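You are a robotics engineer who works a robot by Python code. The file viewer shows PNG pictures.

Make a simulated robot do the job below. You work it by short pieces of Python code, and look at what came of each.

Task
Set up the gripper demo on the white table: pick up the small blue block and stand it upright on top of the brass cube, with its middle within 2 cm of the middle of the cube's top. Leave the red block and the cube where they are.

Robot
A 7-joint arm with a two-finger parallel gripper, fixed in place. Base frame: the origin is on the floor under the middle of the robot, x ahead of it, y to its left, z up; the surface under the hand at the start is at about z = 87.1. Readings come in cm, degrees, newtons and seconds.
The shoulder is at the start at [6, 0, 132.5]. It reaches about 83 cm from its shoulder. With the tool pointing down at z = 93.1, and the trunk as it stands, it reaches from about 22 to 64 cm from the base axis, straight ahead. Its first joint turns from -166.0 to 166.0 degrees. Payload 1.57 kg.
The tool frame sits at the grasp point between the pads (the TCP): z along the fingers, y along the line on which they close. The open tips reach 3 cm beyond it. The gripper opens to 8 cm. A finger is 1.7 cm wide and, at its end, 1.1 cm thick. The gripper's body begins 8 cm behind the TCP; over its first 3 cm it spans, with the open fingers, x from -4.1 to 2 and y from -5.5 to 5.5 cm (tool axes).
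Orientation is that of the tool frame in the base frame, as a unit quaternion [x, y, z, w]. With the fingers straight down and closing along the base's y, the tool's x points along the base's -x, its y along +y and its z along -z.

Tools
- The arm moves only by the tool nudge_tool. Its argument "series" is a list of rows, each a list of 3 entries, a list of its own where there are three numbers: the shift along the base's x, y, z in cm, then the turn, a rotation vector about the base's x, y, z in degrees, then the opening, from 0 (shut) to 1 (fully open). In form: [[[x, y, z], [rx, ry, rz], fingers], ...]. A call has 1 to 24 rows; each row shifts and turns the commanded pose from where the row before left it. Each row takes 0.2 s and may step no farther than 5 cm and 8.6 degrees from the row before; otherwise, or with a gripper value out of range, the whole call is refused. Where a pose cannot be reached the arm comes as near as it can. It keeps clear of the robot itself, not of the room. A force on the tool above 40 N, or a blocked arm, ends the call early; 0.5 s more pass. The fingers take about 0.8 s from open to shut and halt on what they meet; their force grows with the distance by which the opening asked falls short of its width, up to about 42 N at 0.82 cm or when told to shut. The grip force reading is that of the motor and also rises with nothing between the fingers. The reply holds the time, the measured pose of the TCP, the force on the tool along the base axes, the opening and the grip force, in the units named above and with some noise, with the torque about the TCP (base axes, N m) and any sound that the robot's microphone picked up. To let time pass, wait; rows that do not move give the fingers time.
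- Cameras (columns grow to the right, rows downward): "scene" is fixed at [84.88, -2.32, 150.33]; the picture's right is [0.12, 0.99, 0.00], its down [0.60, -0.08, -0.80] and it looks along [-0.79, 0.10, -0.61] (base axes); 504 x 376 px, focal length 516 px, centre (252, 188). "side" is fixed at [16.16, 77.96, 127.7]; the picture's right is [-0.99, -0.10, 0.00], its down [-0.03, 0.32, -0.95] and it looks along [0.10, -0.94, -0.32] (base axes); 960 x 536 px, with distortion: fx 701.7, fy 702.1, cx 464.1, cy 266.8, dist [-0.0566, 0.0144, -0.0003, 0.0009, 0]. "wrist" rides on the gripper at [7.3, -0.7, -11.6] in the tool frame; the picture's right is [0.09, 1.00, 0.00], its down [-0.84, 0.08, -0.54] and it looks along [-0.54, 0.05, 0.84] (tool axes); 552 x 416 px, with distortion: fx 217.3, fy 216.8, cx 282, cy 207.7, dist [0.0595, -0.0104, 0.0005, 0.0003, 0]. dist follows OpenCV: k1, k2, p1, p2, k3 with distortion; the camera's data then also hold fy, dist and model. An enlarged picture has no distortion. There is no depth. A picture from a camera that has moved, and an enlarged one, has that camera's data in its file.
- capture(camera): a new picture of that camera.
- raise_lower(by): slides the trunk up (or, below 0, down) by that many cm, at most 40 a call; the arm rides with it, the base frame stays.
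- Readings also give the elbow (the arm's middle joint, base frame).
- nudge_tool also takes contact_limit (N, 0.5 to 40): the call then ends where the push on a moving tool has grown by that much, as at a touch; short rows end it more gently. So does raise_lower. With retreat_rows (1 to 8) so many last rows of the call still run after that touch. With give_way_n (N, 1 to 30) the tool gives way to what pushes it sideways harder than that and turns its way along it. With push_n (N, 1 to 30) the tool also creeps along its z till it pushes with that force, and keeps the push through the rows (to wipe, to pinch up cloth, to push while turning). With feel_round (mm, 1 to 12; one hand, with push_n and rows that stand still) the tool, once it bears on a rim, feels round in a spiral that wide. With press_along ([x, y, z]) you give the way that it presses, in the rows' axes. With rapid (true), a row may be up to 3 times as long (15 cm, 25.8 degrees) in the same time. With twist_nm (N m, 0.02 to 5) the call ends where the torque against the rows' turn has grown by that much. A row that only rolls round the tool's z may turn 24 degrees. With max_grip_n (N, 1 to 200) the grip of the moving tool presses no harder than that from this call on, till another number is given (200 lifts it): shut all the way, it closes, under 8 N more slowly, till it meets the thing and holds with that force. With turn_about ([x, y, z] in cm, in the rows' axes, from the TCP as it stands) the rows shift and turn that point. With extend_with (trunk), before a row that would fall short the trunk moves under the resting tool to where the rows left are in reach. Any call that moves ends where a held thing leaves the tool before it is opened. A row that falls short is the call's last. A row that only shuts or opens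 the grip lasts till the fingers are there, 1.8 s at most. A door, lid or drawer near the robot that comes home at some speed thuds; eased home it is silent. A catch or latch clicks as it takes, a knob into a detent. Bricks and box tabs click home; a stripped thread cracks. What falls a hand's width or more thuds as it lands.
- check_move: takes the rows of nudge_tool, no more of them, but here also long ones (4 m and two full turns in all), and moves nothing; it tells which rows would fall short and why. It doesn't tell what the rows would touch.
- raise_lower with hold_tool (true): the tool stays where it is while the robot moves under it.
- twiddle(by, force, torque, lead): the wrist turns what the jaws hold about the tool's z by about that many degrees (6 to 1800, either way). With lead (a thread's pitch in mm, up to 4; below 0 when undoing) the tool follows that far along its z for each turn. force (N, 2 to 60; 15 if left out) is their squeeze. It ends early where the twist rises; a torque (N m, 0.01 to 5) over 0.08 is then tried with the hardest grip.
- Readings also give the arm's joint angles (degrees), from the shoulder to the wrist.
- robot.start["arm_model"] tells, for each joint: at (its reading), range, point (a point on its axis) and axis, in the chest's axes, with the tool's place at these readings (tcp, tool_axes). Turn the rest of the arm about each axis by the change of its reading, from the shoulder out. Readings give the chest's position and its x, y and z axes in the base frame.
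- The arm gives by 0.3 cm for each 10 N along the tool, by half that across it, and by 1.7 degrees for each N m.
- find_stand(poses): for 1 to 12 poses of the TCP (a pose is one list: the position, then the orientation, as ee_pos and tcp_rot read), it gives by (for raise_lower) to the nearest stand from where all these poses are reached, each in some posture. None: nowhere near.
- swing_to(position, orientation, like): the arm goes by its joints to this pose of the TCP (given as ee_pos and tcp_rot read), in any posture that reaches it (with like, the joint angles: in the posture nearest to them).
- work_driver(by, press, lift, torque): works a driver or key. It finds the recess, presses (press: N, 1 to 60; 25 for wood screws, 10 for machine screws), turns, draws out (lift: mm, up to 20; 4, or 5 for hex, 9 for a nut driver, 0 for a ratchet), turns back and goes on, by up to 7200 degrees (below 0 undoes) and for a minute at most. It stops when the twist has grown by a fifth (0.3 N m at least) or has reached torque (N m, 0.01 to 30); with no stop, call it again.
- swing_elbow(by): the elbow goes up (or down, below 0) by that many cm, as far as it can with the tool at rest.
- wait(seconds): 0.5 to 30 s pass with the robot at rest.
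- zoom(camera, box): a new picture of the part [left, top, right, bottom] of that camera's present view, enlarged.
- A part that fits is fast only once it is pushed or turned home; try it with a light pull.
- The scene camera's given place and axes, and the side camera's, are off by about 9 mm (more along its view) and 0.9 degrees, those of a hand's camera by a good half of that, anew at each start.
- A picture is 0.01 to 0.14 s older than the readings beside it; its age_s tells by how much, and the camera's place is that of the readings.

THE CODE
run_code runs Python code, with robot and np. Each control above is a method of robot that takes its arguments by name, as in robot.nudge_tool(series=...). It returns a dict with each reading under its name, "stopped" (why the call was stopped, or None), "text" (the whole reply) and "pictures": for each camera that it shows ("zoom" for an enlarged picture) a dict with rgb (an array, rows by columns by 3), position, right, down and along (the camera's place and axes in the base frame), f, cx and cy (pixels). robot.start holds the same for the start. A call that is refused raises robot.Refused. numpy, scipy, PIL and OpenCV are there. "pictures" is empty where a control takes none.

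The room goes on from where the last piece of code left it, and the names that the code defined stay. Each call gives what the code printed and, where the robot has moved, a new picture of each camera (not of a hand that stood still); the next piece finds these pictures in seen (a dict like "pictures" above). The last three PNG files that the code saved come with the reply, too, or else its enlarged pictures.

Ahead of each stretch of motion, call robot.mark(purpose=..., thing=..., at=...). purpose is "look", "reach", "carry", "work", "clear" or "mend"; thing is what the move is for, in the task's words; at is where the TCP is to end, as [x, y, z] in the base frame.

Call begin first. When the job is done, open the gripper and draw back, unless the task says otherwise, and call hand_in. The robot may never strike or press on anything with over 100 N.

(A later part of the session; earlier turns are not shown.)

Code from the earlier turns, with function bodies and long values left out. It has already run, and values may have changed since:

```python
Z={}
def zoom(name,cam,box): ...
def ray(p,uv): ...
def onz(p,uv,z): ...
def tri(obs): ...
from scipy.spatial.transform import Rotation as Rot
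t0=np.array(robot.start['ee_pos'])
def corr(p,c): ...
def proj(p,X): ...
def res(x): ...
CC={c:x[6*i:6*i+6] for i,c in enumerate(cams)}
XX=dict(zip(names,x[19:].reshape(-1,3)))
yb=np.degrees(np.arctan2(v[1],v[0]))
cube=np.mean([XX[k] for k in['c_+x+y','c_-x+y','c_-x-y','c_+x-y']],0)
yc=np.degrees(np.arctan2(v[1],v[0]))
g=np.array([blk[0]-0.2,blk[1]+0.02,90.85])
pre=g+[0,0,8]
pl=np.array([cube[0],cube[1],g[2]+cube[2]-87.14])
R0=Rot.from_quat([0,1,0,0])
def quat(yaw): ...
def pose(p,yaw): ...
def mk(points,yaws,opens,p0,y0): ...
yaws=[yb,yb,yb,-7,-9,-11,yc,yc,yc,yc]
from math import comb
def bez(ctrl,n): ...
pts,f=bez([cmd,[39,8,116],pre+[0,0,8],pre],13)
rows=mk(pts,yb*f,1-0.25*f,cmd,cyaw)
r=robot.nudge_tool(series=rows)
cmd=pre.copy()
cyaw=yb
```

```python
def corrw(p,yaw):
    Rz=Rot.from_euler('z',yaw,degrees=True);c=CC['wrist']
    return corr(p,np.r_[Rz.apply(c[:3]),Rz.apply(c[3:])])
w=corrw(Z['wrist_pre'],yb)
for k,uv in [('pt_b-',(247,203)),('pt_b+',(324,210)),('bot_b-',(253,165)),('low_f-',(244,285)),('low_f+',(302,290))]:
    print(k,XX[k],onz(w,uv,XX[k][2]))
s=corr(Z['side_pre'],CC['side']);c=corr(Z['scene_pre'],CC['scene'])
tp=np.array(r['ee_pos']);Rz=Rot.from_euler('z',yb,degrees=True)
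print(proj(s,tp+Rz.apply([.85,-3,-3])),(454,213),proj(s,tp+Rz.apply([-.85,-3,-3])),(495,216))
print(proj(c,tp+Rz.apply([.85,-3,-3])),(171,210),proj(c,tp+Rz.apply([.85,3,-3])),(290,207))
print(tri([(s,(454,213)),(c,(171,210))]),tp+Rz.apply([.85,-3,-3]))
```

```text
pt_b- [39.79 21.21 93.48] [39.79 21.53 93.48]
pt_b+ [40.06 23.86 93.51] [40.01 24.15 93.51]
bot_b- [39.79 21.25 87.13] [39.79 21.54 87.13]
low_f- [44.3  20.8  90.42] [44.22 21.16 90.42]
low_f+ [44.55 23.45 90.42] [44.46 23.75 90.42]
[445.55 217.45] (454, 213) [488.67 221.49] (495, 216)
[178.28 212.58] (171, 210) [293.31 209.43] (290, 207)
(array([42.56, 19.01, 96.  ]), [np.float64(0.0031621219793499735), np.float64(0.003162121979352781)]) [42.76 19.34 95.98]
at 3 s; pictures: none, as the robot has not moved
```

```python
g2=np.array([41.85,22.6,90.78])
pts,f=bez([cmd,[g2[0],g2[1],96],g2],6)
rows=mk(pts,[yb]*6,0.75-0.12*f,cmd,cyaw)
robot.mark(purpose='reach',thing='small blue block',at=[float(a) for a in g2])
r=robot.nudge_tool(series=rows);print(r['text']);cmd=g2.copy()
if r['stopped'] is None and abs(r['ft_force'][2])<3:
    r=robot.nudge_tool(series=[[[0,0,0],[0,0,0],0.0]],max_grip_n=20);print(r['text'])
rg=r
zoom('wrist_g','wrist',[170,80,400,280])
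zoom('side_g','side',[190,370,330,490])
zoom('scene_g','scene',[330,280,440,376])
```

```text
time_s: 4.7
ee_pos: [41.9, 22.68, 90.84]
tcp_rot: [0.046, 0.999, -0.001, 0.0]
ft_force: [0.0, -0.4, -0.5]
moment: [0.03, -0.03, -0.04]
width: 5.1
finger_force: 0.1
joint angles: [11.6, 82.4, -117.0, 90.3, 81.3, -63.5, 87.9]
elbow: [35.2, -3.45, 127.15]
joints allow a turn about the tool's z of: [120.0, -260.0]
trunk travel left (down, up): [-70.0, 29.0]
chest position: [0.03, 0.03, 132.61]
chest axes: [[1.0, 0.0, -0.0001], [0.0, 1.0, 0.0], [0.0001, 0.0, 1.0]]
time_s: 6.5
ee_pos: [41.92, 22.68, 90.83]
tcp_rot: [0.045, 0.999, -0.001, 0.0]
ft_force: [0.6, -0.6, -0.1]
mean force: [-0.01, 0.2, 0.05]
moment: [-0.01, 0.0, 0.01]
width: 2.63
finger_force: 20.7
joint angles: [11.6, 82.4, -117.0, 90.3, 81.3, -63.5, 87.9]
elbow: [35.2, -3.45, 127.15]
joints allow a turn about the tool's z of: [120.0, -260.0]
trunk travel left (down, up): [-70.0, 29.0]
chest position: [0.02, 0.03, 132.61]
chest axes: [[1.0, 0.0, 0.0], [0.0, 1.0, 0.0], [0.0, 0.0, 1.0]]
wrist_g (417, 552, 3) {'position': array([ 34.64,  22.68, 102.45]), 'right': array([-0.,  1., -0.]), 'down': array([0.84, 0.  , 0.54]), 'along': array([ 0.54, -0.  , -0.84]), 'f': 458.6, 'cx': 270.0, 'cy': 265.2, 'age_s': 0.107}
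side_g (538, 960, 3) {'position': array([ 16.16,  77.96, 127.7 ]), 'right': array([-0.99, -0.1 ,  0.  ]), 'down': array([-0.03,  0.32, -0.95]), 'along': array([ 0.1 , -0.94, -0.32]), 'f': 3069.1, 'cx': 1383.0, 'cy': -452.8, 'age_s': 0.086}
scene_g (376, 504, 3) {'position': array([ 84.88,  -2.32, 150.33]), 'right': array([0.12, 0.99, 0.  ]), 'down': array([ 0.6 , -0.08, -0.8 ]), 'along': array([-0.79,  0.1 , -0.61]), 'f': 2023.1, 'cx': -268.9, 'cy': -360.3, 'age_s': 0.099}
at 7 s; pictures: scene, wrist, side, wrist_g.png, side_g.png, scene_g.png
```

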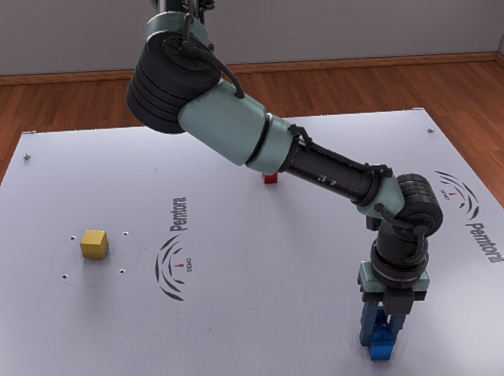

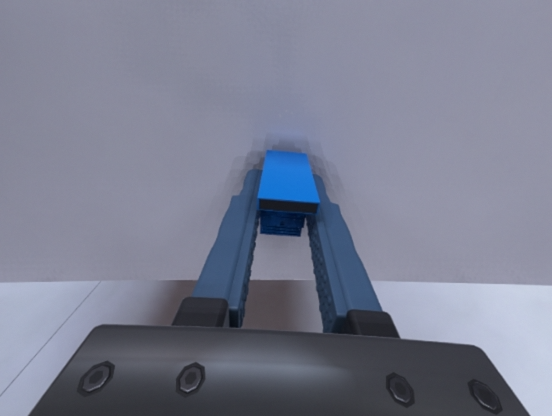

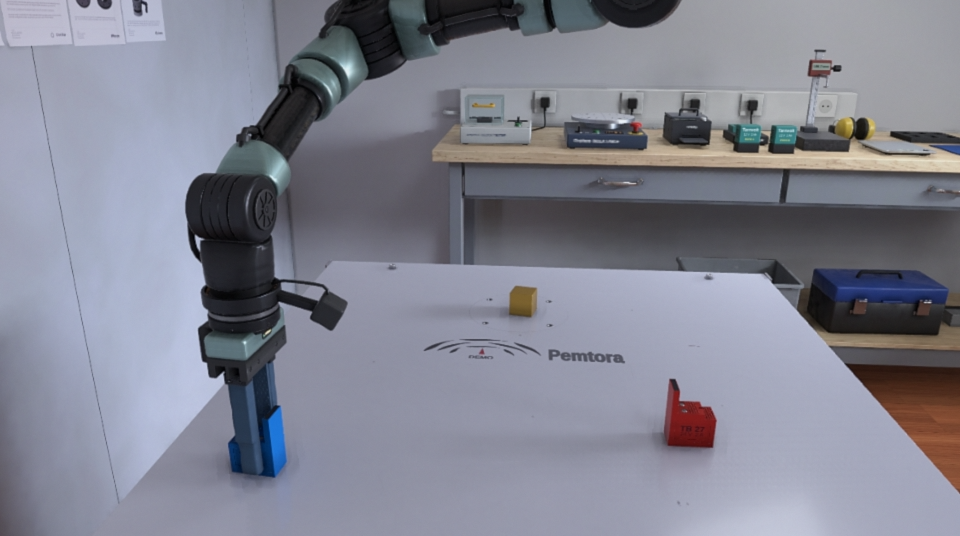

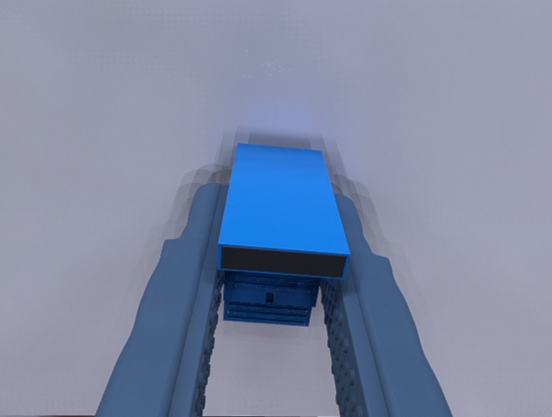

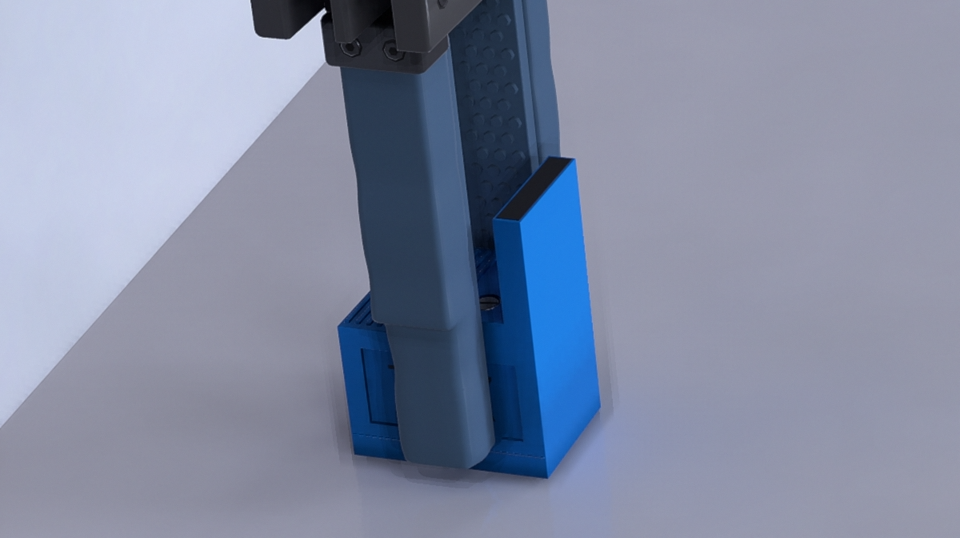

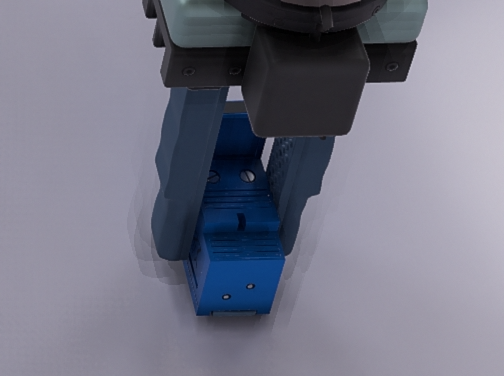

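```python
pl=np.array([cube[0]-0.05,cube[1]+0.05,g2[2]+cube[2]-87.14])
hov=pl+[0,0,2.2]
pts,f=bez([cmd,cmd+[0,0,13],[38,4,100],[33,-14,99],hov+[1.5,0,7],hov],19)
yw=yb+(yc-yb)*np.clip((f-0.1)/0.8,0,1)
rows=mk(pts,yw,[0]*len(pts),cmd,cyaw)
print(pts,max(np.linalg.norm(q[0]) for q in rows))
ck=robot.check_move(series=rows)['text'];print(ck)
if 'every row is in reach' in ck:
    robot.mark(purpose='carry',thing='small blue block',at=[float(a) for a in pl])
    r=robot.nudge_tool(series=rows);print(r['text']);cmd=hov.copy();cyaw=yc
    zoom('wrist_h','wrist',[190,80,380,260])
    zoom('side_h','side',[460,215,590,335])
    zoom('scene_h','scene',[35,170,155,285])
```

```text
[[ 41.84  22.56  91.69]
 [ 41.79  22.3   93.19]
 [ 41.6   21.44  95.1 ]
 [ 41.19  19.63  96.98]
 [ 40.52  16.91  98.4 ]
 [ 39.63  13.58  99.31]
 [ 38.52   9.87  99.86]
 [ 37.18   5.94 100.17]
 [ 35.61   1.93 100.33]
 [ 33.8   -2.04 100.4 ]
 [ 31.77  -5.85 100.44]
 [ 29.54  -9.36 100.45]
 [ 27.17 -12.46 100.43]
 [ 24.74 -15.07 100.31]
 [ 22.37 -17.12 100.02]
 [ 20.23 -18.57  99.44]
 [ 18.57 -19.41  98.45]
 [ 17.68 -19.72  97.27]
 [ 17.39 -19.76  96.41]] 4.3638729048777
every row is in reach
time_s: 8.7
ee_pos: [37.89, 8.83, 100.02]
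tcp_rot: [0.062, 0.998, 0.002, 0.001]
ft_force: [-0.3, 0.6, 0.5]
moment: [-0.05, 0.03, -0.02]
width: 0.87
finger_force: 0.0
joint angles: [41.2, 98.6, -113.9, 122.2, 84.3, -65.1, 87.6]
elbow: [30.15, -17.65, 135.19]
joints allow a turn about the tool's z of: [90.0, -260.0]
trunk travel left (down, up): [-69.8, 29.2]
chest position: [0.02, 0.1, 132.14]
chest axes: [[1.0, -0.0001, -0.0005], [0.0001, 1.0, -0.0008], [0.0005, 0.0008, 1.0]]
stopped in row 9: the held thing left the tool; the commanded pose is now the measured one
wrist_h (417, 552, 3) {'position': array([ 30.69,   8.92, 111.61]), 'right': array([0.03, 1.  , 0.  ]), 'down': array([ 0.84, -0.03,  0.55]), 'along': array([ 0.55, -0.02, -0.84]), 'f': 509.6, 'cx': 269.2, 'cy': 294.7, 'age_s': 0.086}
side_h (538, 960, 3) {'position': array([ 16.16,  77.96, 127.7 ]), 'right': array([-0.99, -0.1 ,  0.  ]), 'down': array([-0.03,  0.32, -0.95]), 'along': array([ 0.1 , -0.94, -0.32]), 'f': 3139.4, 'cx': 207.1, 'cy': 232.0, 'age_s': 0.098}
scene_h (376, 504, 3) {'position': array([ 84.88,  -2.32, 150.33]), 'right': array([0.12, 0.99, 0.  ]), 'down': array([ 0.6 , -0.08, -0.8 ]), 'along': array([-0.79,  0.1 , -0.61]), 'f': 1688.8, 'cx': 765.3, 'cy': 58.9, 'age_s': 0.078}
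at 9 s; pictures: scene, wrist, side, wrist_h.png, side_h.png, scene_h.png
```

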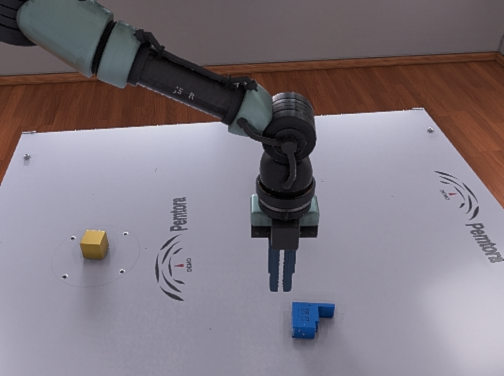

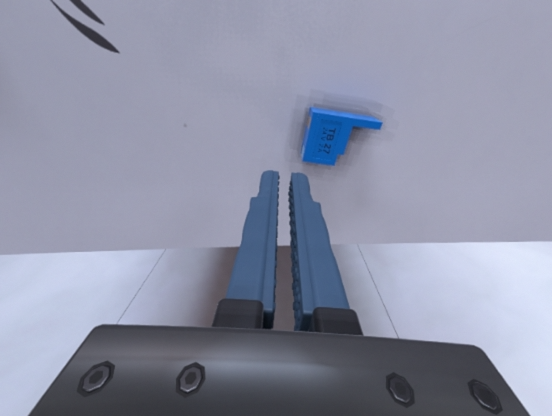

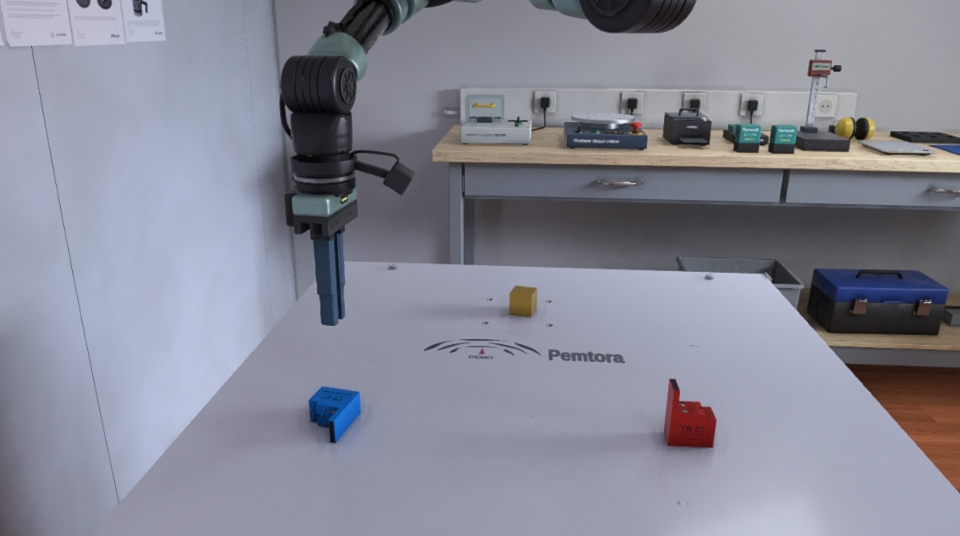

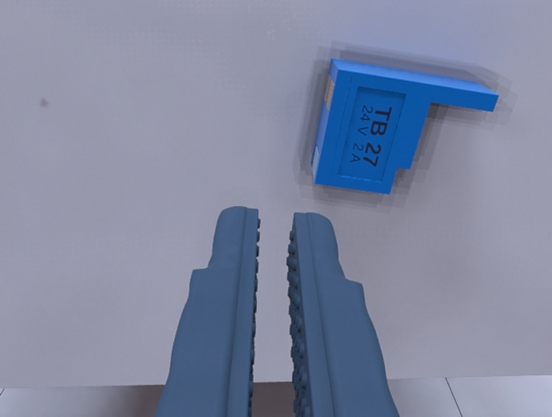

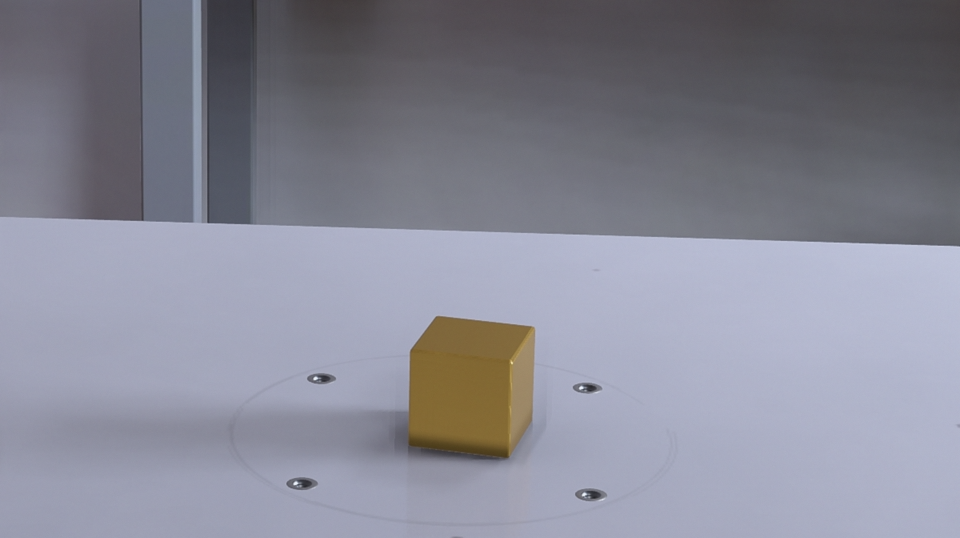

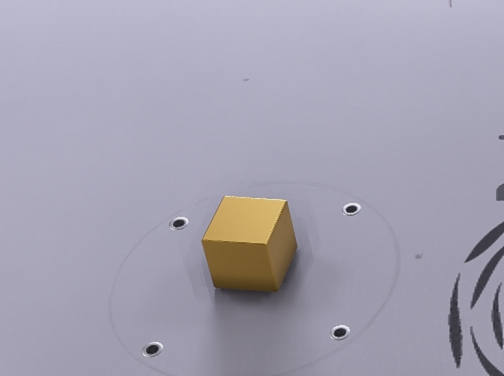

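```python
rd=r
zoom('side_f','side',[290,375,385,450])
zoom('scene_f','scene',[275,288,350,350])
zoom('wrist_f','wrist',[285,90,400,180])
```

```text
side_f (538, 960, 3) {'position': array([ 16.16,  77.96, 127.7 ]), 'right': array([-0.99, -0.1 ,  0.  ]), 'down': array([-0.03,  0.32, -0.95]), 'along': array([ 0.1 , -0.94, -0.32]), 'f': 4951.4, 'cx': 1379.0, 'cy': -765.0, 'age_s': 0.098}
scene_f (376, 504, 3) {'position': array([ 84.88,  -2.32, 150.33]), 'right': array([0.12, 0.99, 0.  ]), 'down': array([ 0.6 , -0.08, -0.8 ]), 'along': array([-0.79,  0.1 , -0.61]), 'f': 3132.5, 'cx': -114.9, 'cy': -606.5, 'age_s': 0.078}
wrist_f (417, 552, 3) {'position': array([ 30.46,   8.79, 111.7 ]), 'right': array([0.03, 1.  , 0.  ]), 'down': array([ 0.84, -0.03,  0.55]), 'along': array([ 0.55, -0.01, -0.84]), 'f': 1020.1, 'cx': -3.2, 'cy': 545.4, 'age_s': 0.086}
at 9 s; pictures: side_f.png, scene_f.png, wrist_f.png
```

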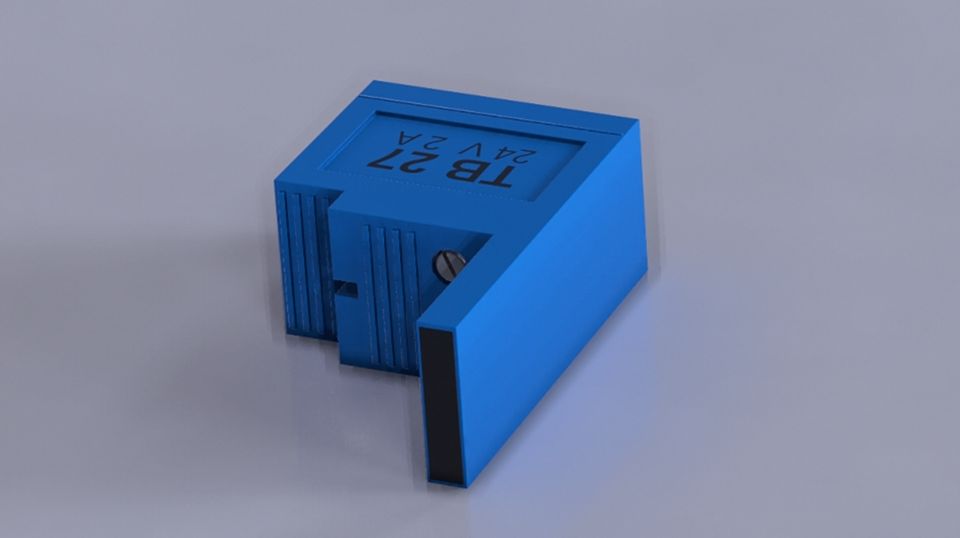

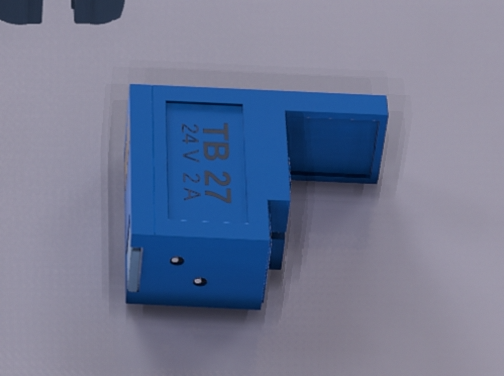

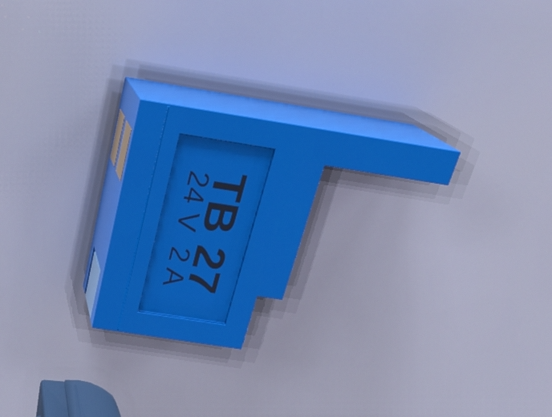

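```python
def toolR(r): return Rot.from_quat(r['tcp_rot'])
Rs=toolR(robot.start)
def corrw(p):
    # carry the fitted wrist-camera error with the camera's own frame
    p0=robot.start['pictures']['wrist']
    M0=np.array([p0['right'],p0['down'],p0['along']]).T;M=np.array([p['right'],p['down'],p['along']]).T
    D=M@np.linalg.inv(M0);c=CC['wrist']
    return corr(p,np.r_[D@c[:3],D@c[3:]])
def cq(n):
    c=n.split('_')[0]
    return corrw(Z[n]) if c=='wrist' else corr(Z[n],CC[c])
F={'bb':dict(side_f=(639,120),scene_f=(130,84),wrist_f=(141,100)),
   'bf':dict(side_f=(373,80),scene_f=(132,233),wrist_f=(92,327)),
   'lf':dict(side_f=(274,181),scene_f=(271,239),wrist_f=(243,348)),
   'pb':dict(side_f=(456,331),scene_f=(387,96),wrist_f=(461,152)),
   'pf':dict(side_f=(417,325),scene_f=(388,116),wrist_f=(448,185))}
FX={}
for k,v in F.items():
    X,e=tri([(cq(n),uv) for n,uv in v.items() if n!='wrist_f']);FX[k]=X
    print(k,X,np.array(e),'wrist',onz(cq('wrist_f'),v['wrist_f'],89.79))
U=FX['pb']-FX['bb'];L=FX['bf']-FX['bb']
print(np.linalg.norm(U),np.degrees(np.arctan2(U[1],U[0])),np.linalg.norm(L),np.degrees(np.arctan2(L[1],L[0])))
print(rd['text'])
```

```text
bb [34.71 11.26 89.78] [0.01 0.01] wrist [34.59 11.19 89.79]
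bf [39.18 10.44 89.81] [0.01 0.01] wrist [39.04 10.36 89.79]
lf [39.75 13.67 89.81] [0. 0.] wrist [39.62 13.61 89.79]
pb [35.86 17.51 89.76] [0.01 0.01] wrist [35.72 17.43 89.79]
pf [36.46 17.38 89.75] [0.01 0.01] wrist [36.33 17.3  89.79]
6.355297826513185 79.65953895619022 4.536620229142168 -10.328146831639643
time_s: 8.7
ee_pos: [37.89, 8.83, 100.02]
tcp_rot: [0.062, 0.998, 0.002, 0.001]
ft_force: [-0.3, 0.6, 0.5]
moment: [-0.05, 0.03, -0.02]
width: 0.87
finger_force: 0.0
joint angles: [41.2, 98.6, -113.9, 122.2, 84.3, -65.1, 87.6]
elbow: [30.15, -17.65, 135.19]
joints allow a turn about the tool's z of: [90.0, -260.0]
trunk travel left (down, up): [-69.8, 29.2]
chest position: [0.02, 0.1, 132.14]
chest axes: [[1.0, -0.0001, -0.0005], [0.0001, 1.0, -0.0008], [0.0005, 0.0008, 1.0]]
stopped in row 9: the held thing left the tool; the commanded pose is now the measured one
at 9 s; pictures: none, as the robot has not moved
```

```python
r=robot.capture(camera='wrist');print(r['text'])
yL=-10.33
Lh=np.array([np.cos(np.radians(yL)),np.sin(np.radians(yL)),0]);Uh=np.array([-Lh[1],Lh[0],0]);ez=np.array([0,0,1.])
bb=np.array([34.65,11.22,87.14])
a=np.radians(45)
d=-np.sin(a)*Uh-np.cos(a)*ez
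ty=-Lh;tx=np.cross(ty,d)
Rg=Rot.from_matrix(np.array([tx,ty,d]).T);print(tx,ty,d)
cen=bb+2.27*Lh+1.8*Uh+1.325*ez
G=cen+0.45*d-3*d
print('G',G,'lowest finger corner',(G+3*d)[2]-0.85*np.sin(a)-87.14)
PG=G-5*d
foot=bb+2.27*Lh+1.325*ez   # middle of the block's base
def place(yaw):
    D=Rot.from_euler('z',yaw-yL,degrees=True)*Rot.from_rotvec(np.pi/2*Lh)
    return cube+D.apply(G-foot),D*Rg
def rows6(poses,opens,p0,R0):
    out=[];p=np.array(p0,float);R=R0
    for (q,Rq),o in zip(poses,opens):
        out.append([[float(v) for v in np.array(q)-p],[float(v) for v in np.degrees((Rq*R.inv()).as_rotvec())],float(o)]);p=np.array(q,float);R=Rq
    return out
from scipy.spatial.transform import Slerp
def sl(Ra,Rb,f): return Rot.from_rotvec(f*(Rb*Ra.inv()).as_rotvec())*Ra
pc=np.array(r.get('ee_pos',rd['ee_pos']));Rc=Rot.from_quat(r.get('tcp_rot',rd['tcp_rot']))
for yaw in [yc,yc+90,yc-90]:
    PL,Rp=place(yaw);dp=Rp.apply([0,0,1])
    poses=[(PG,Rg),(G,Rg),(G+[0,0,6],Rg),(np.array([35,0,101]),sl(Rg,Rp,.35)),(np.array([28,-14,101]),sl(Rg,Rp,.75)),(PL+[0,0,4],Rp),(PL,Rp),(PL-8*dp+[0,0,3],Rp)]
    print(yaw,PL,dp,robot.check_move(series=rows6(poses,[1]*len(poses),pc,Rc))['text'])
```

```text
taken
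[-0.13 -0.7   0.71] [-0.98  0.18 -0.  ] [-0.13 -0.7  -0.71]
G [37.53 14.36 90.27] lowest finger corner 0.40576118445750353
-12.151565159249579 [ 17.06 -21.57  94.17] [ 0.15  0.69 -0.71] every row is in reach
77.84843484075043 [ 19.21 -20.19  94.17] [-0.69  0.15 -0.71] every row is in reach
-102.15156515924957 [ 15.68 -19.43  94.17] [ 0.69 -0.15 -0.71] would fall short: row 5, 6, 7, 8 (row 5: joint 4 at its end (1 is at the shoulder); short by 8.2 cm and 25.0 degrees; another posture of the arm reaches the last pose; with extend_with the robot looks for a place from which the rows are in reach)
at 9 s; pictures: scene, wrist, side
```

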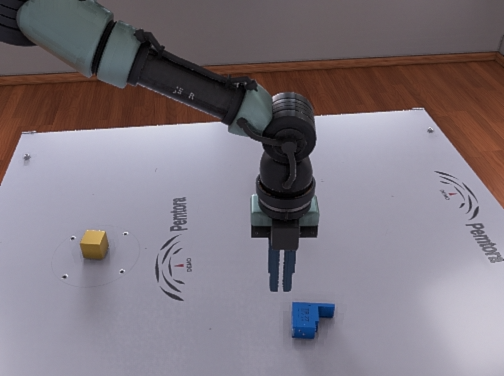

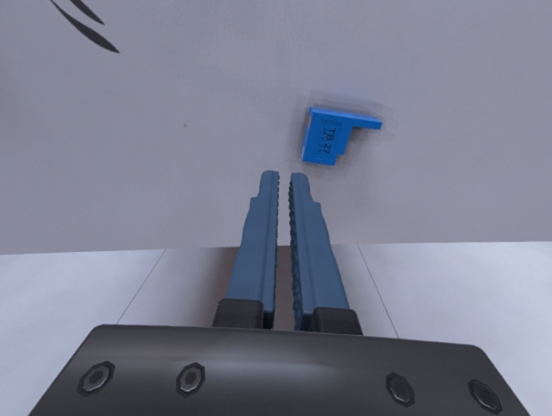

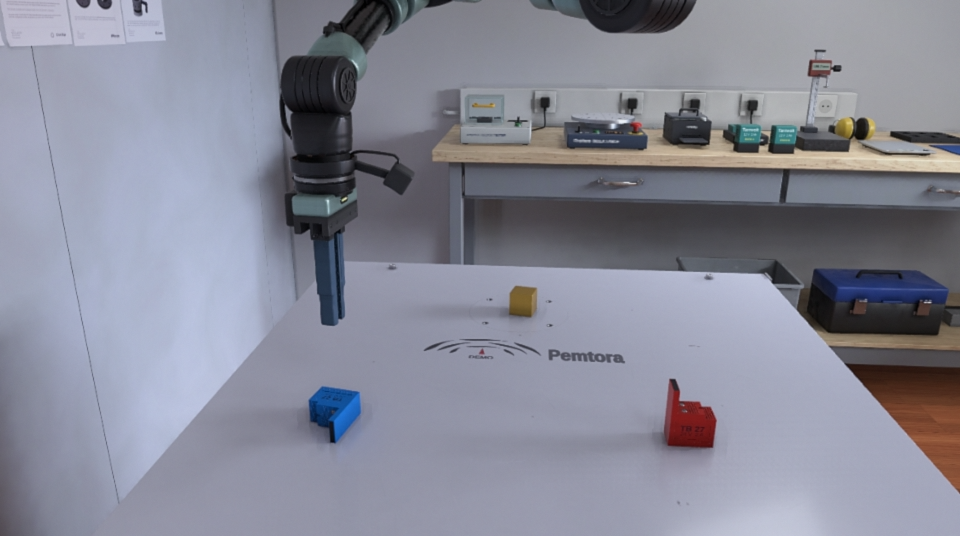

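```python
cmd=np.array([37.8,8.76,100.05]);Rcmd=Rot.from_quat(rd['tcp_rot'])
pts,f=bez([cmd,[38.3,16,100],PG-3*d,PG],17)
poses=[(p,sl(Rcmd,Rg,ff)) for p,ff in zip(pts,f)]
rows=rows6(poses,np.clip(0.11+f*1.6,0,1),cmd,Rcmd)
print(max(np.linalg.norm(q[1]) for q in rows),min((p+R.apply([sx*.85,sy*5.1,3]))[2] for p,R in poses for sx in(-1,1) for sy in(-1,1)))
ck=robot.check_move(series=rows)['text'];print(ck)
if 'every row is in reach' in ck:
    robot.mark(purpose='mend',thing='small blue block',at=[float(v) for v in G])
    r=robot.nudge_tool(series=rows);print(r['text']);cmd=PG.copy();Rcmd=Rg
    print(PG,np.degrees((toolR(r)*Rg.inv()).as_rotvec()))
    zoom('wrist_p2','wrist',[190,80,380,260])
    zoom('side_p2','side',[250,330,420,460])
    zoom('scene_p2','scene',[265,255,395,355])
```

```text
8.196298584554212 91.08129509039024
every row is in reach
time_s: 12.7
ee_pos: [38.18, 17.79, 93.85]
tcp_rot: [-0.592, 0.709, -0.245, -0.294]
ft_force: [-0.8, -0.5, 0.1]
moment: [-0.03, -0.02, -0.03]
width: 7.84
finger_force: 0.0
joint angles: [-12.8, 81.9, -122.8, 67.7, 96.2, -101.6, 1.3]
elbow: [34.2, 9.18, 125.95]
joints allow a turn about the tool's z of: [170.0, -170.0]
trunk travel left (down, up): [-69.8, 29.2]
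chest position: [-0.07, -0.1, 131.92]
chest axes: [[1.0, 0.0, 0.0], [0.0, 1.0, -0.0001], [0.0, 0.0001, 1.0]]
[38.16 17.84 93.8 ] [-0.    0.04  0.04]
wrist_p2 (417, 552, 3) {'position': array([ 39.53,  20.73, 107.15]), 'right': array([-0.99,  0.11,  0.07]), 'down': array([ 0.09,  0.97, -0.21]), 'along': array([-0.09, -0.2 , -0.98]), 'f': 509.6, 'cx': 269.2, 'cy': 294.7, 'age_s': 0.077}
side_p2 (538, 960, 3) {'position': array([ 16.16,  77.96, 127.7 ]), 'right': array([-0.99, -0.1 ,  0.  ]), 'down': array([-0.03,  0.32, -0.95]), 'along': array([ 0.1 , -0.94, -0.32]), 'f': 2861.2, 'cx': 1011.0, 'cy': -257.9, 'age_s': 0.09}
scene_p2 (376, 504, 3) {'position': array([ 84.88,  -2.32, 150.33]), 'right': array([0.12, 0.99, 0.  ]), 'down': array([ 0.6 , -0.08, -0.8 ]), 'along': array([-0.79,  0.1 , -0.61]), 'f': 1942.1, 'cx': -41.3, 'cy': -251.9, 'age_s': 0.103}
at 13 s; pictures: scene, wrist, side, wrist_p2.png, side_p2.png, scene_p2.png
```

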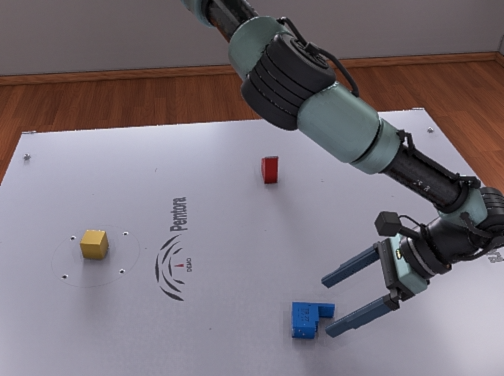

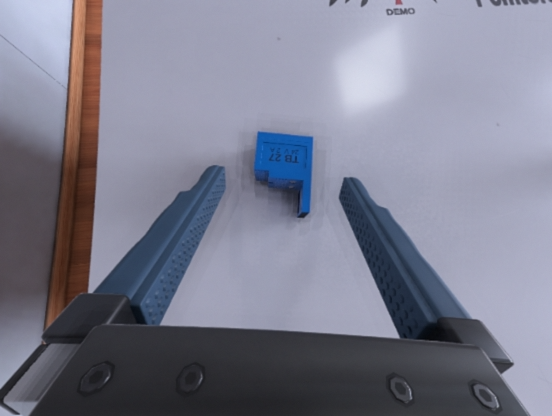

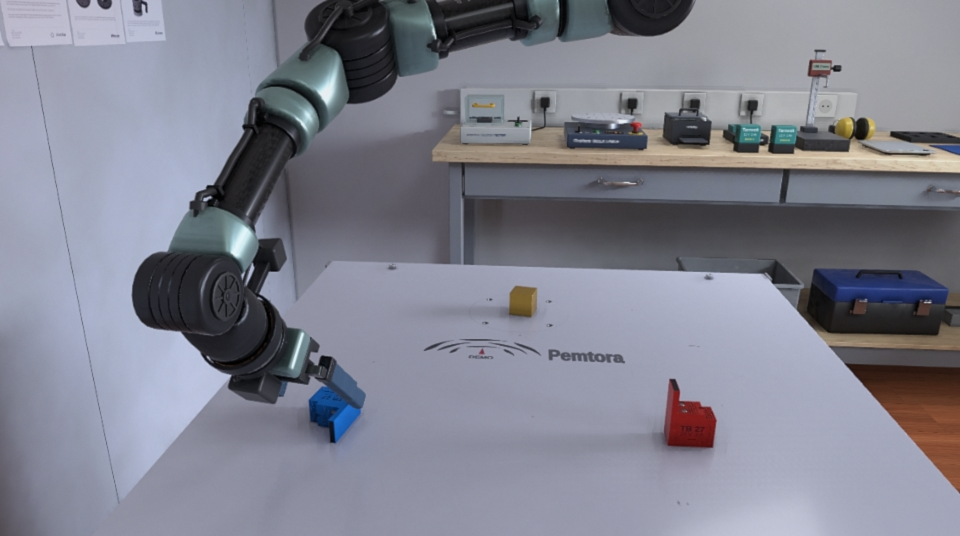

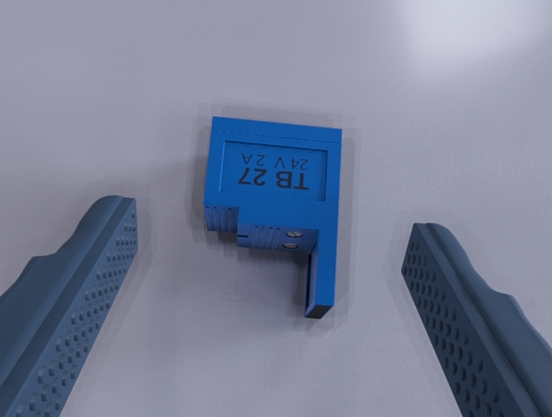

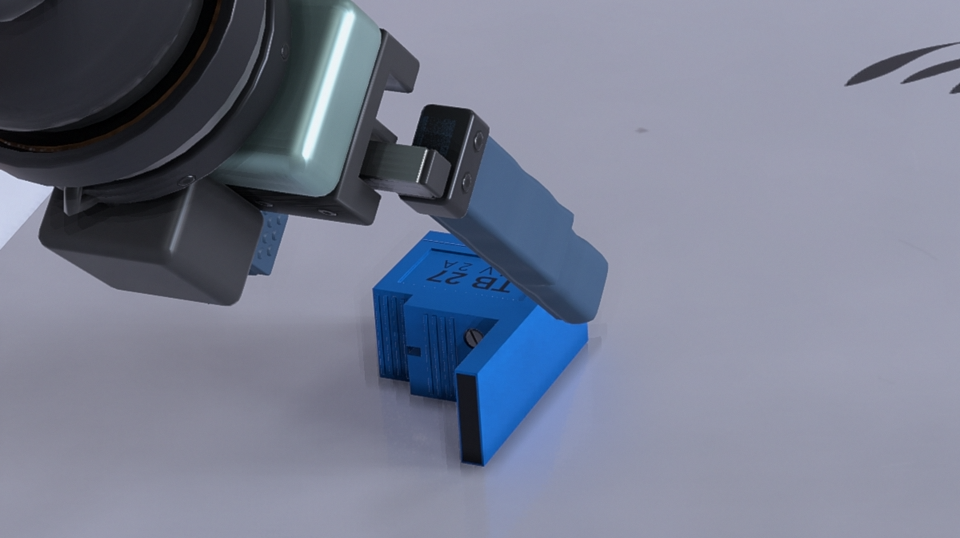

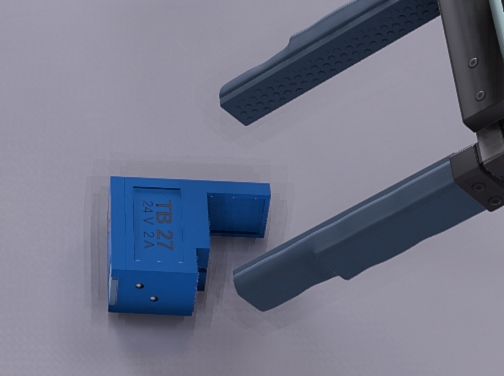

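```python
w=cq('wrist_p2')
for k,uv in [('bb',(342,129)),('bf',(213,116)),('lf',(203,204)),('pb',(334,306))]:
    print(k,FX[k],onz(w,uv,89.79))
tp=np.array(r['ee_pos']);Rt=toolR(r);c=cq('scene_p2')
for sx,uv in [(1,(220,100)),(-1,(246,125))]:
    print(proj(c,tp+Rt.apply([sx*.85,4,3])),uv)
for sx,uv in [(1,(233,272)),(-1,(262,311))]:
    print(proj(c,tp+Rt.apply([sx*.85,-4,3])),proj(c,tp+Rt.apply([sx*.85,-5.1,3])),uv)
```

```text
bb [34.71 11.26 89.78] [35.   11.29 89.79]
bf [39.18 10.44 89.81] [39.45 10.48 89.79]
lf [39.75 13.67 89.81] [40.06 13.69 89.79]
pb [35.86 17.51 89.76] [36.14 17.53 89.79]
[222.03 104.07] (220, 100)
[249.29 125.57] (246, 125)
[234.69 269.27] [236.61 294.31] (233, 272)
[264.23 291.06] [266.49 316.12] (262, 311)
at 13 s; pictures: none, as the robot has not moved
```

```python
G2=G+0.25*Lh+np.array([0,0.05,0.0])
pts,f=bez([cmd,(cmd+G2)/2+0.1*Lh,G2],5)
rows=rows6([(p,Rg) for p in pts],1-0.15*f,cmd,Rcmd)
robot.mark(purpose='mend',thing='small blue block',at=[float(v) for v in G2])
r=robot.nudge_tool(series=rows);print(r['text']);cmd=G2.copy()
if r['stopped'] is None and np.linalg.norm(r['ft_force'])<3:
    r=robot.nudge_tool(series=[[[0,0,0],[0,0,0],0.0]],max_grip_n=200);print(r['text'])
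rg2=r
zoom('wrist_g2','wrist',[190,100,380,280])
zoom('side_g2','side',[270,350,400,460])
zoom('scene_g2','scene',[270,270,370,355])
```

```text
time_s: 14.4
ee_pos: [37.88, 14.13, 90.41]
tcp_rot: [-0.591, 0.71, -0.245, -0.294]
ft_force: [0.3, -0.1, 0.0]
moment: [-0.01, -0.02, 0.01]
width: 6.82
finger_force: 0.1
joint angles: [-9.0, 77.9, -126.1, 68.8, 92.1, -97.2, 1.4]
elbow: [34.26, 7.09, 124.39]
joints allow a turn about the tool's z of: [170.0, -170.0]
trunk travel left (down, up): [-70.0, 29.0]
chest position: [0.06, 0.02, 132.65]
chest axes: [[1.0, 0.0, 0.0], [0.0, 1.0, 0.0], [0.0, 0.0, 1.0]]
time_s: 15.3
ee_pos: [37.88, 14.13, 90.41]
tcp_rot: [-0.591, 0.709, -0.246, -0.295]
ft_force: [-0.3, 0.0, 0.4]
mean force: [-0.07, -0.11, 0.04]
moment: [0.0, 0.02, 0.04]
width: 4.5
finger_force: 41.7
joint angles: [-9.0, 77.9, -126.1, 68.8, 92.2, -97.2, 1.4]
elbow: [34.26, 7.09, 124.39]
joints allow a turn about the tool's z of: [170.0, -170.0]
trunk travel left (down, up): [-70.0, 29.0]
chest position: [0.06, 0.02, 132.65]
chest axes: [[1.0, 0.0, 0.0], [0.0, 1.0, 0.0], [0.0, 0.0, 1.0]]
wrist_g2 (417, 552, 3) {'position': array([ 39.2 ,  17.13, 103.67]), 'right': array([-0.99,  0.11,  0.07]), 'down': array([ 0.1 ,  0.97, -0.21]), 'along': array([-0.09, -0.2 , -0.98]), 'f': 507.8, 'cx': 269.2, 'cy': 248.9, 'age_s': 0.082}
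side_g2 (538, 960, 3) {'position': array([ 16.16,  77.96, 127.7 ]), 'right': array([-0.99, -0.1 ,  0.  ]), 'down': array([-0.03,  0.32, -0.95]), 'along': array([ 0.1 , -0.94, -0.32]), 'f': 3381.0, 'cx': 1106.9, 'cy': -401.5, 'age_s': 0.094}
scene_g2 (376, 504, 3) {'position': array([ 84.88,  -2.32, 150.33]), 'right': array([0.12, 0.99, 0.  ]), 'down': array([ 0.6 , -0.08, -0.8 ]), 'along': array([-0.79,  0.1 , -0.61]), 'f': 2284.9, 'cx': -48.8, 'cy': -362.7, 'age_s': 0.108}
at 15 s; pictures: scene, wrist, side, wrist_g2.png, side_g2.png, scene_g2.png
```

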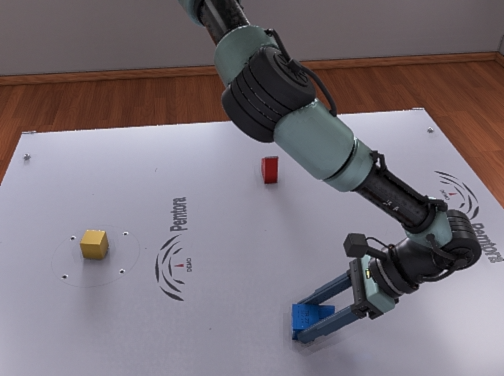

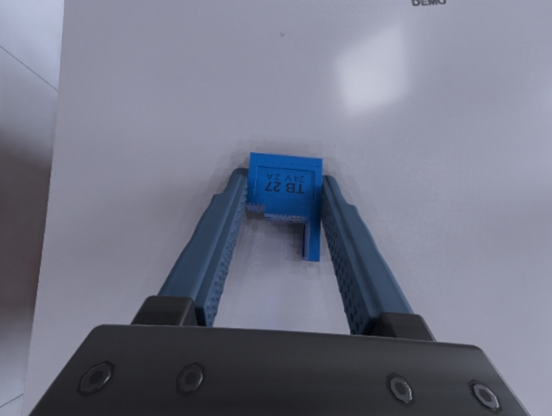

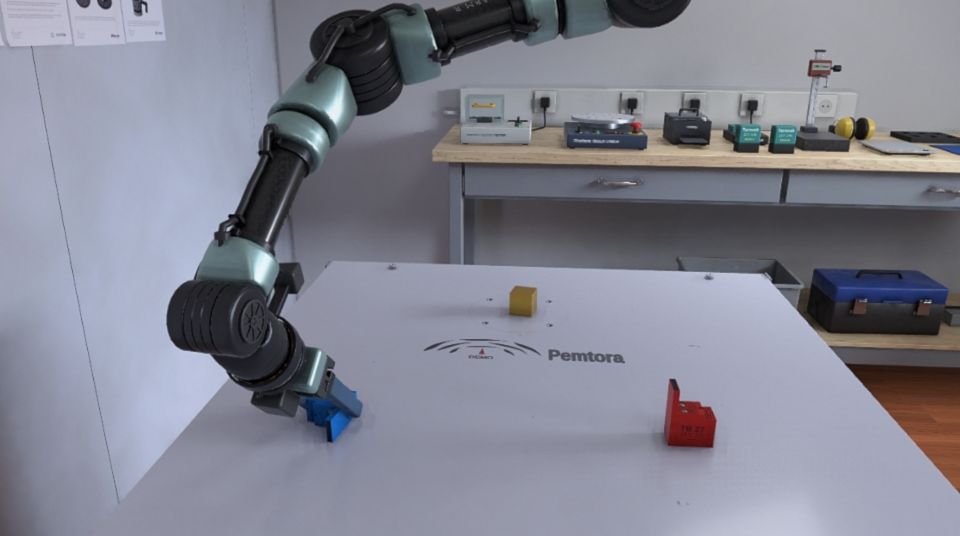

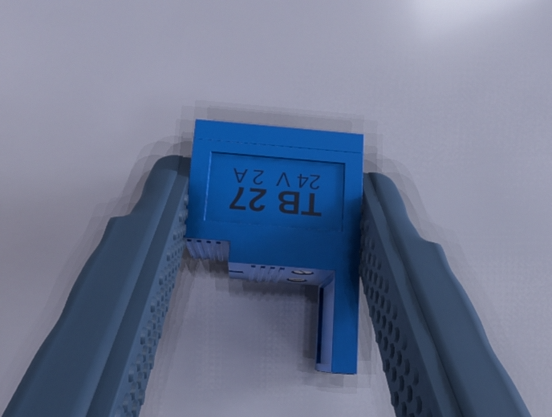

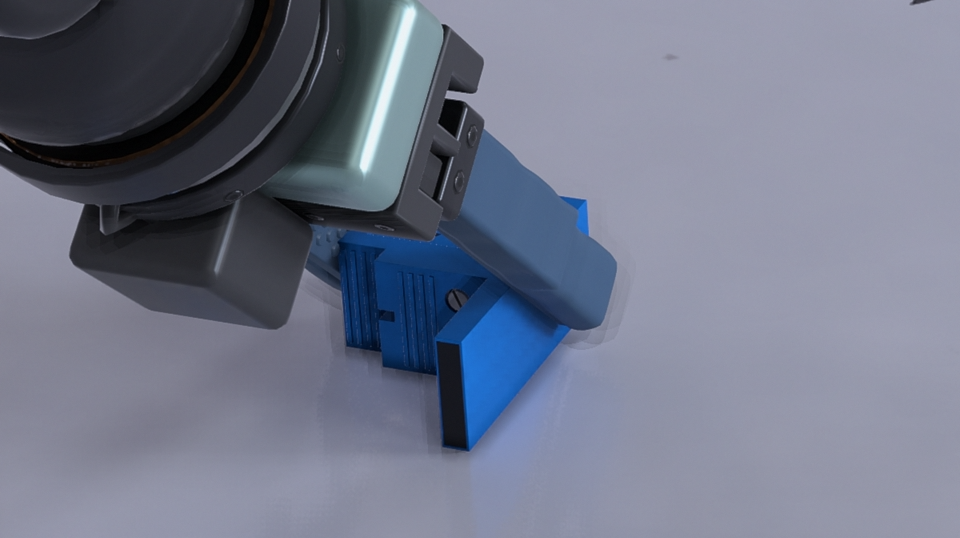

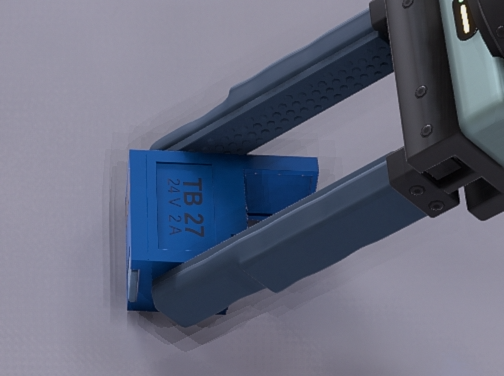

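```python
w=cq('wrist_g2');tp=np.array(rg2['ee_pos']);Rt=toolR(rg2)
b1,b2,b3=[onz(w,uv,89.79) for uv in[(364,134),(195,119),(357,374)]];print(b1,b2,b3)
foot=(b1+b2)/2-1.325*ez
ft=Rt.inv().apply(foot-tp);print('foot in tool',ft);ft[1]=0
Rp=Rot.from_euler('z',yc-yL,degrees=True)*Rot.from_rotvec(np.pi/2*Lh)*Rg
PL=cube-Rp.apply(ft);HV=PL+[0,0,1.8];print('PL',PL)
pts,f=bez([cmd,cmd+[0,0,12],[37,0,99],[31,-16,99],HV+[1.5,0,6.5],HV],24)
fr=np.clip((f-0.04)/0.9,0,1)
poses=[(p,sl(Rg,Rp,ff)) for p,ff in zip(pts,fr)]
rows=rows6(poses,[0]*24,cmd,Rcmd)
cor=[Rt.inv().apply(foot+sl_*2.27*Lh+u*Uh+s*1.325*ez-tp) for sl_ in(-1,1) for u in(0,6.36) for s in(-1,1)]
for p,R in poses[::2]+poses[-1:]:print(p,round(min((p+R.apply(c))[2] for c in cor),2))
print(max(np.linalg.norm(q[0]) for q in rows),max(np.linalg.norm(q[1]) for q in rows))
ck=robot.check_move(series=rows)['text'];print(ck)
if 'every row is in reach' in ck and abs(ft[0])<2 and 3<ft[2]<4.5:
    robot.mark(purpose='carry',thing='small blue block',at=[float(v) for v in PL])
    r=robot.nudge_tool(series=rows);print(r['text']);cmd=HV.copy();Rcmd=Rp
    zoom('wrist_h','wrist',[190,100,380,280])
    zoom('side_h','side',[465,220,585,330])
    zoom('scene_h','scene',[35,175,145,280])
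```

```text
[35.26 11.2  89.79] [39.74 10.39 89.79] [36.39 17.4  89.79]
foot in tool [ 0.98 -0.23  3.75]
PL [ 17.03 -21.72  93.91]
[37.77 14.35 90.85] 87.57
[37.75 14.   92.99] 89.62
[37.55 12.22 95.86] 92.12
[36.89  8.34 97.97] 93.83
[35.61  3.29 99.01] 94.53
[33.68 -2.21 99.47] 94.79
[31.09 -7.64 99.67] 95.01
[ 27.96 -12.57  99.74] 95.29
[ 24.53 -16.63  99.64] 95.53
[ 21.17 -19.57  99.14] 95.45
[ 18.47 -21.23  97.93] 94.58
[ 17.2  -21.7   96.27] 92.92
[ 17.03 -21.72  95.71] 92.36
3.0103092253440344 6.055354884229337
every row is in reach
time_s: 20.4
ee_pos: [17.14, -21.76, 95.73]
tcp_rot: [-0.581, 0.717, 0.242, 0.298]
ft_force: [0.0, -0.4, -1.6]
moment: [-0.03, 0.02, -0.03]
width: 4.5
finger_force: 41.4
joint angles: [123.9, 85.1, -124.5, 98.8, 125.6, -72.4, -119.3]
elbow: [-8.68, -26.33, 128.94]
joints allow a turn about the tool's z of: [310.0, -60.0]
trunk travel left (down, up): [-70.0, 29.0]
chest position: [-0.03, -0.1, 132.79]
chest axes: [[1.0, 0.0, 0.0], [0.0, 1.0, 0.0], [0.0, 0.0, 1.0]]
wrist_h (417, 552, 3) {'position': array([ 15.06, -34.8 ,  98.78]), 'right': array([-0.99,  0.14, -0.06]), 'down': array([-0.03,  0.22,  0.98]), 'along': array([ 0.15,  0.97, -0.21]), 'f': 507.8, 'cx': 269.2, 'cy': 248.9, 'age_s': 0.104}
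side_h (538, 960, 3) {'position': array([ 16.16,  77.96, 127.7 ]), 'right': array([-0.99, -0.1 ,  0.  ]), 'down': array([-0.03,  0.32, -0.95]), 'along': array([ 0.1 , -0.94, -0.32]), 'f': 3425.8, 'cx': 182.1, 'cy': 228.5, 'age_s': 0.083}
scene_h (376, 504, 3) {'position': array([ 84.88,  -2.32, 150.33]), 'right': array([0.12, 0.99, 0.  ]), 'down': array([ 0.6 , -0.08, -0.8 ]), 'along': array([-0.79,  0.1 , -0.61]), 'f': 1849.7, 'cx': 832.1, 'cy': 46.6, 'age_s': 0.097}
at 20 s; pictures: scene, wrist, side, wrist_h.png, side_h.png, scene_h.png
```

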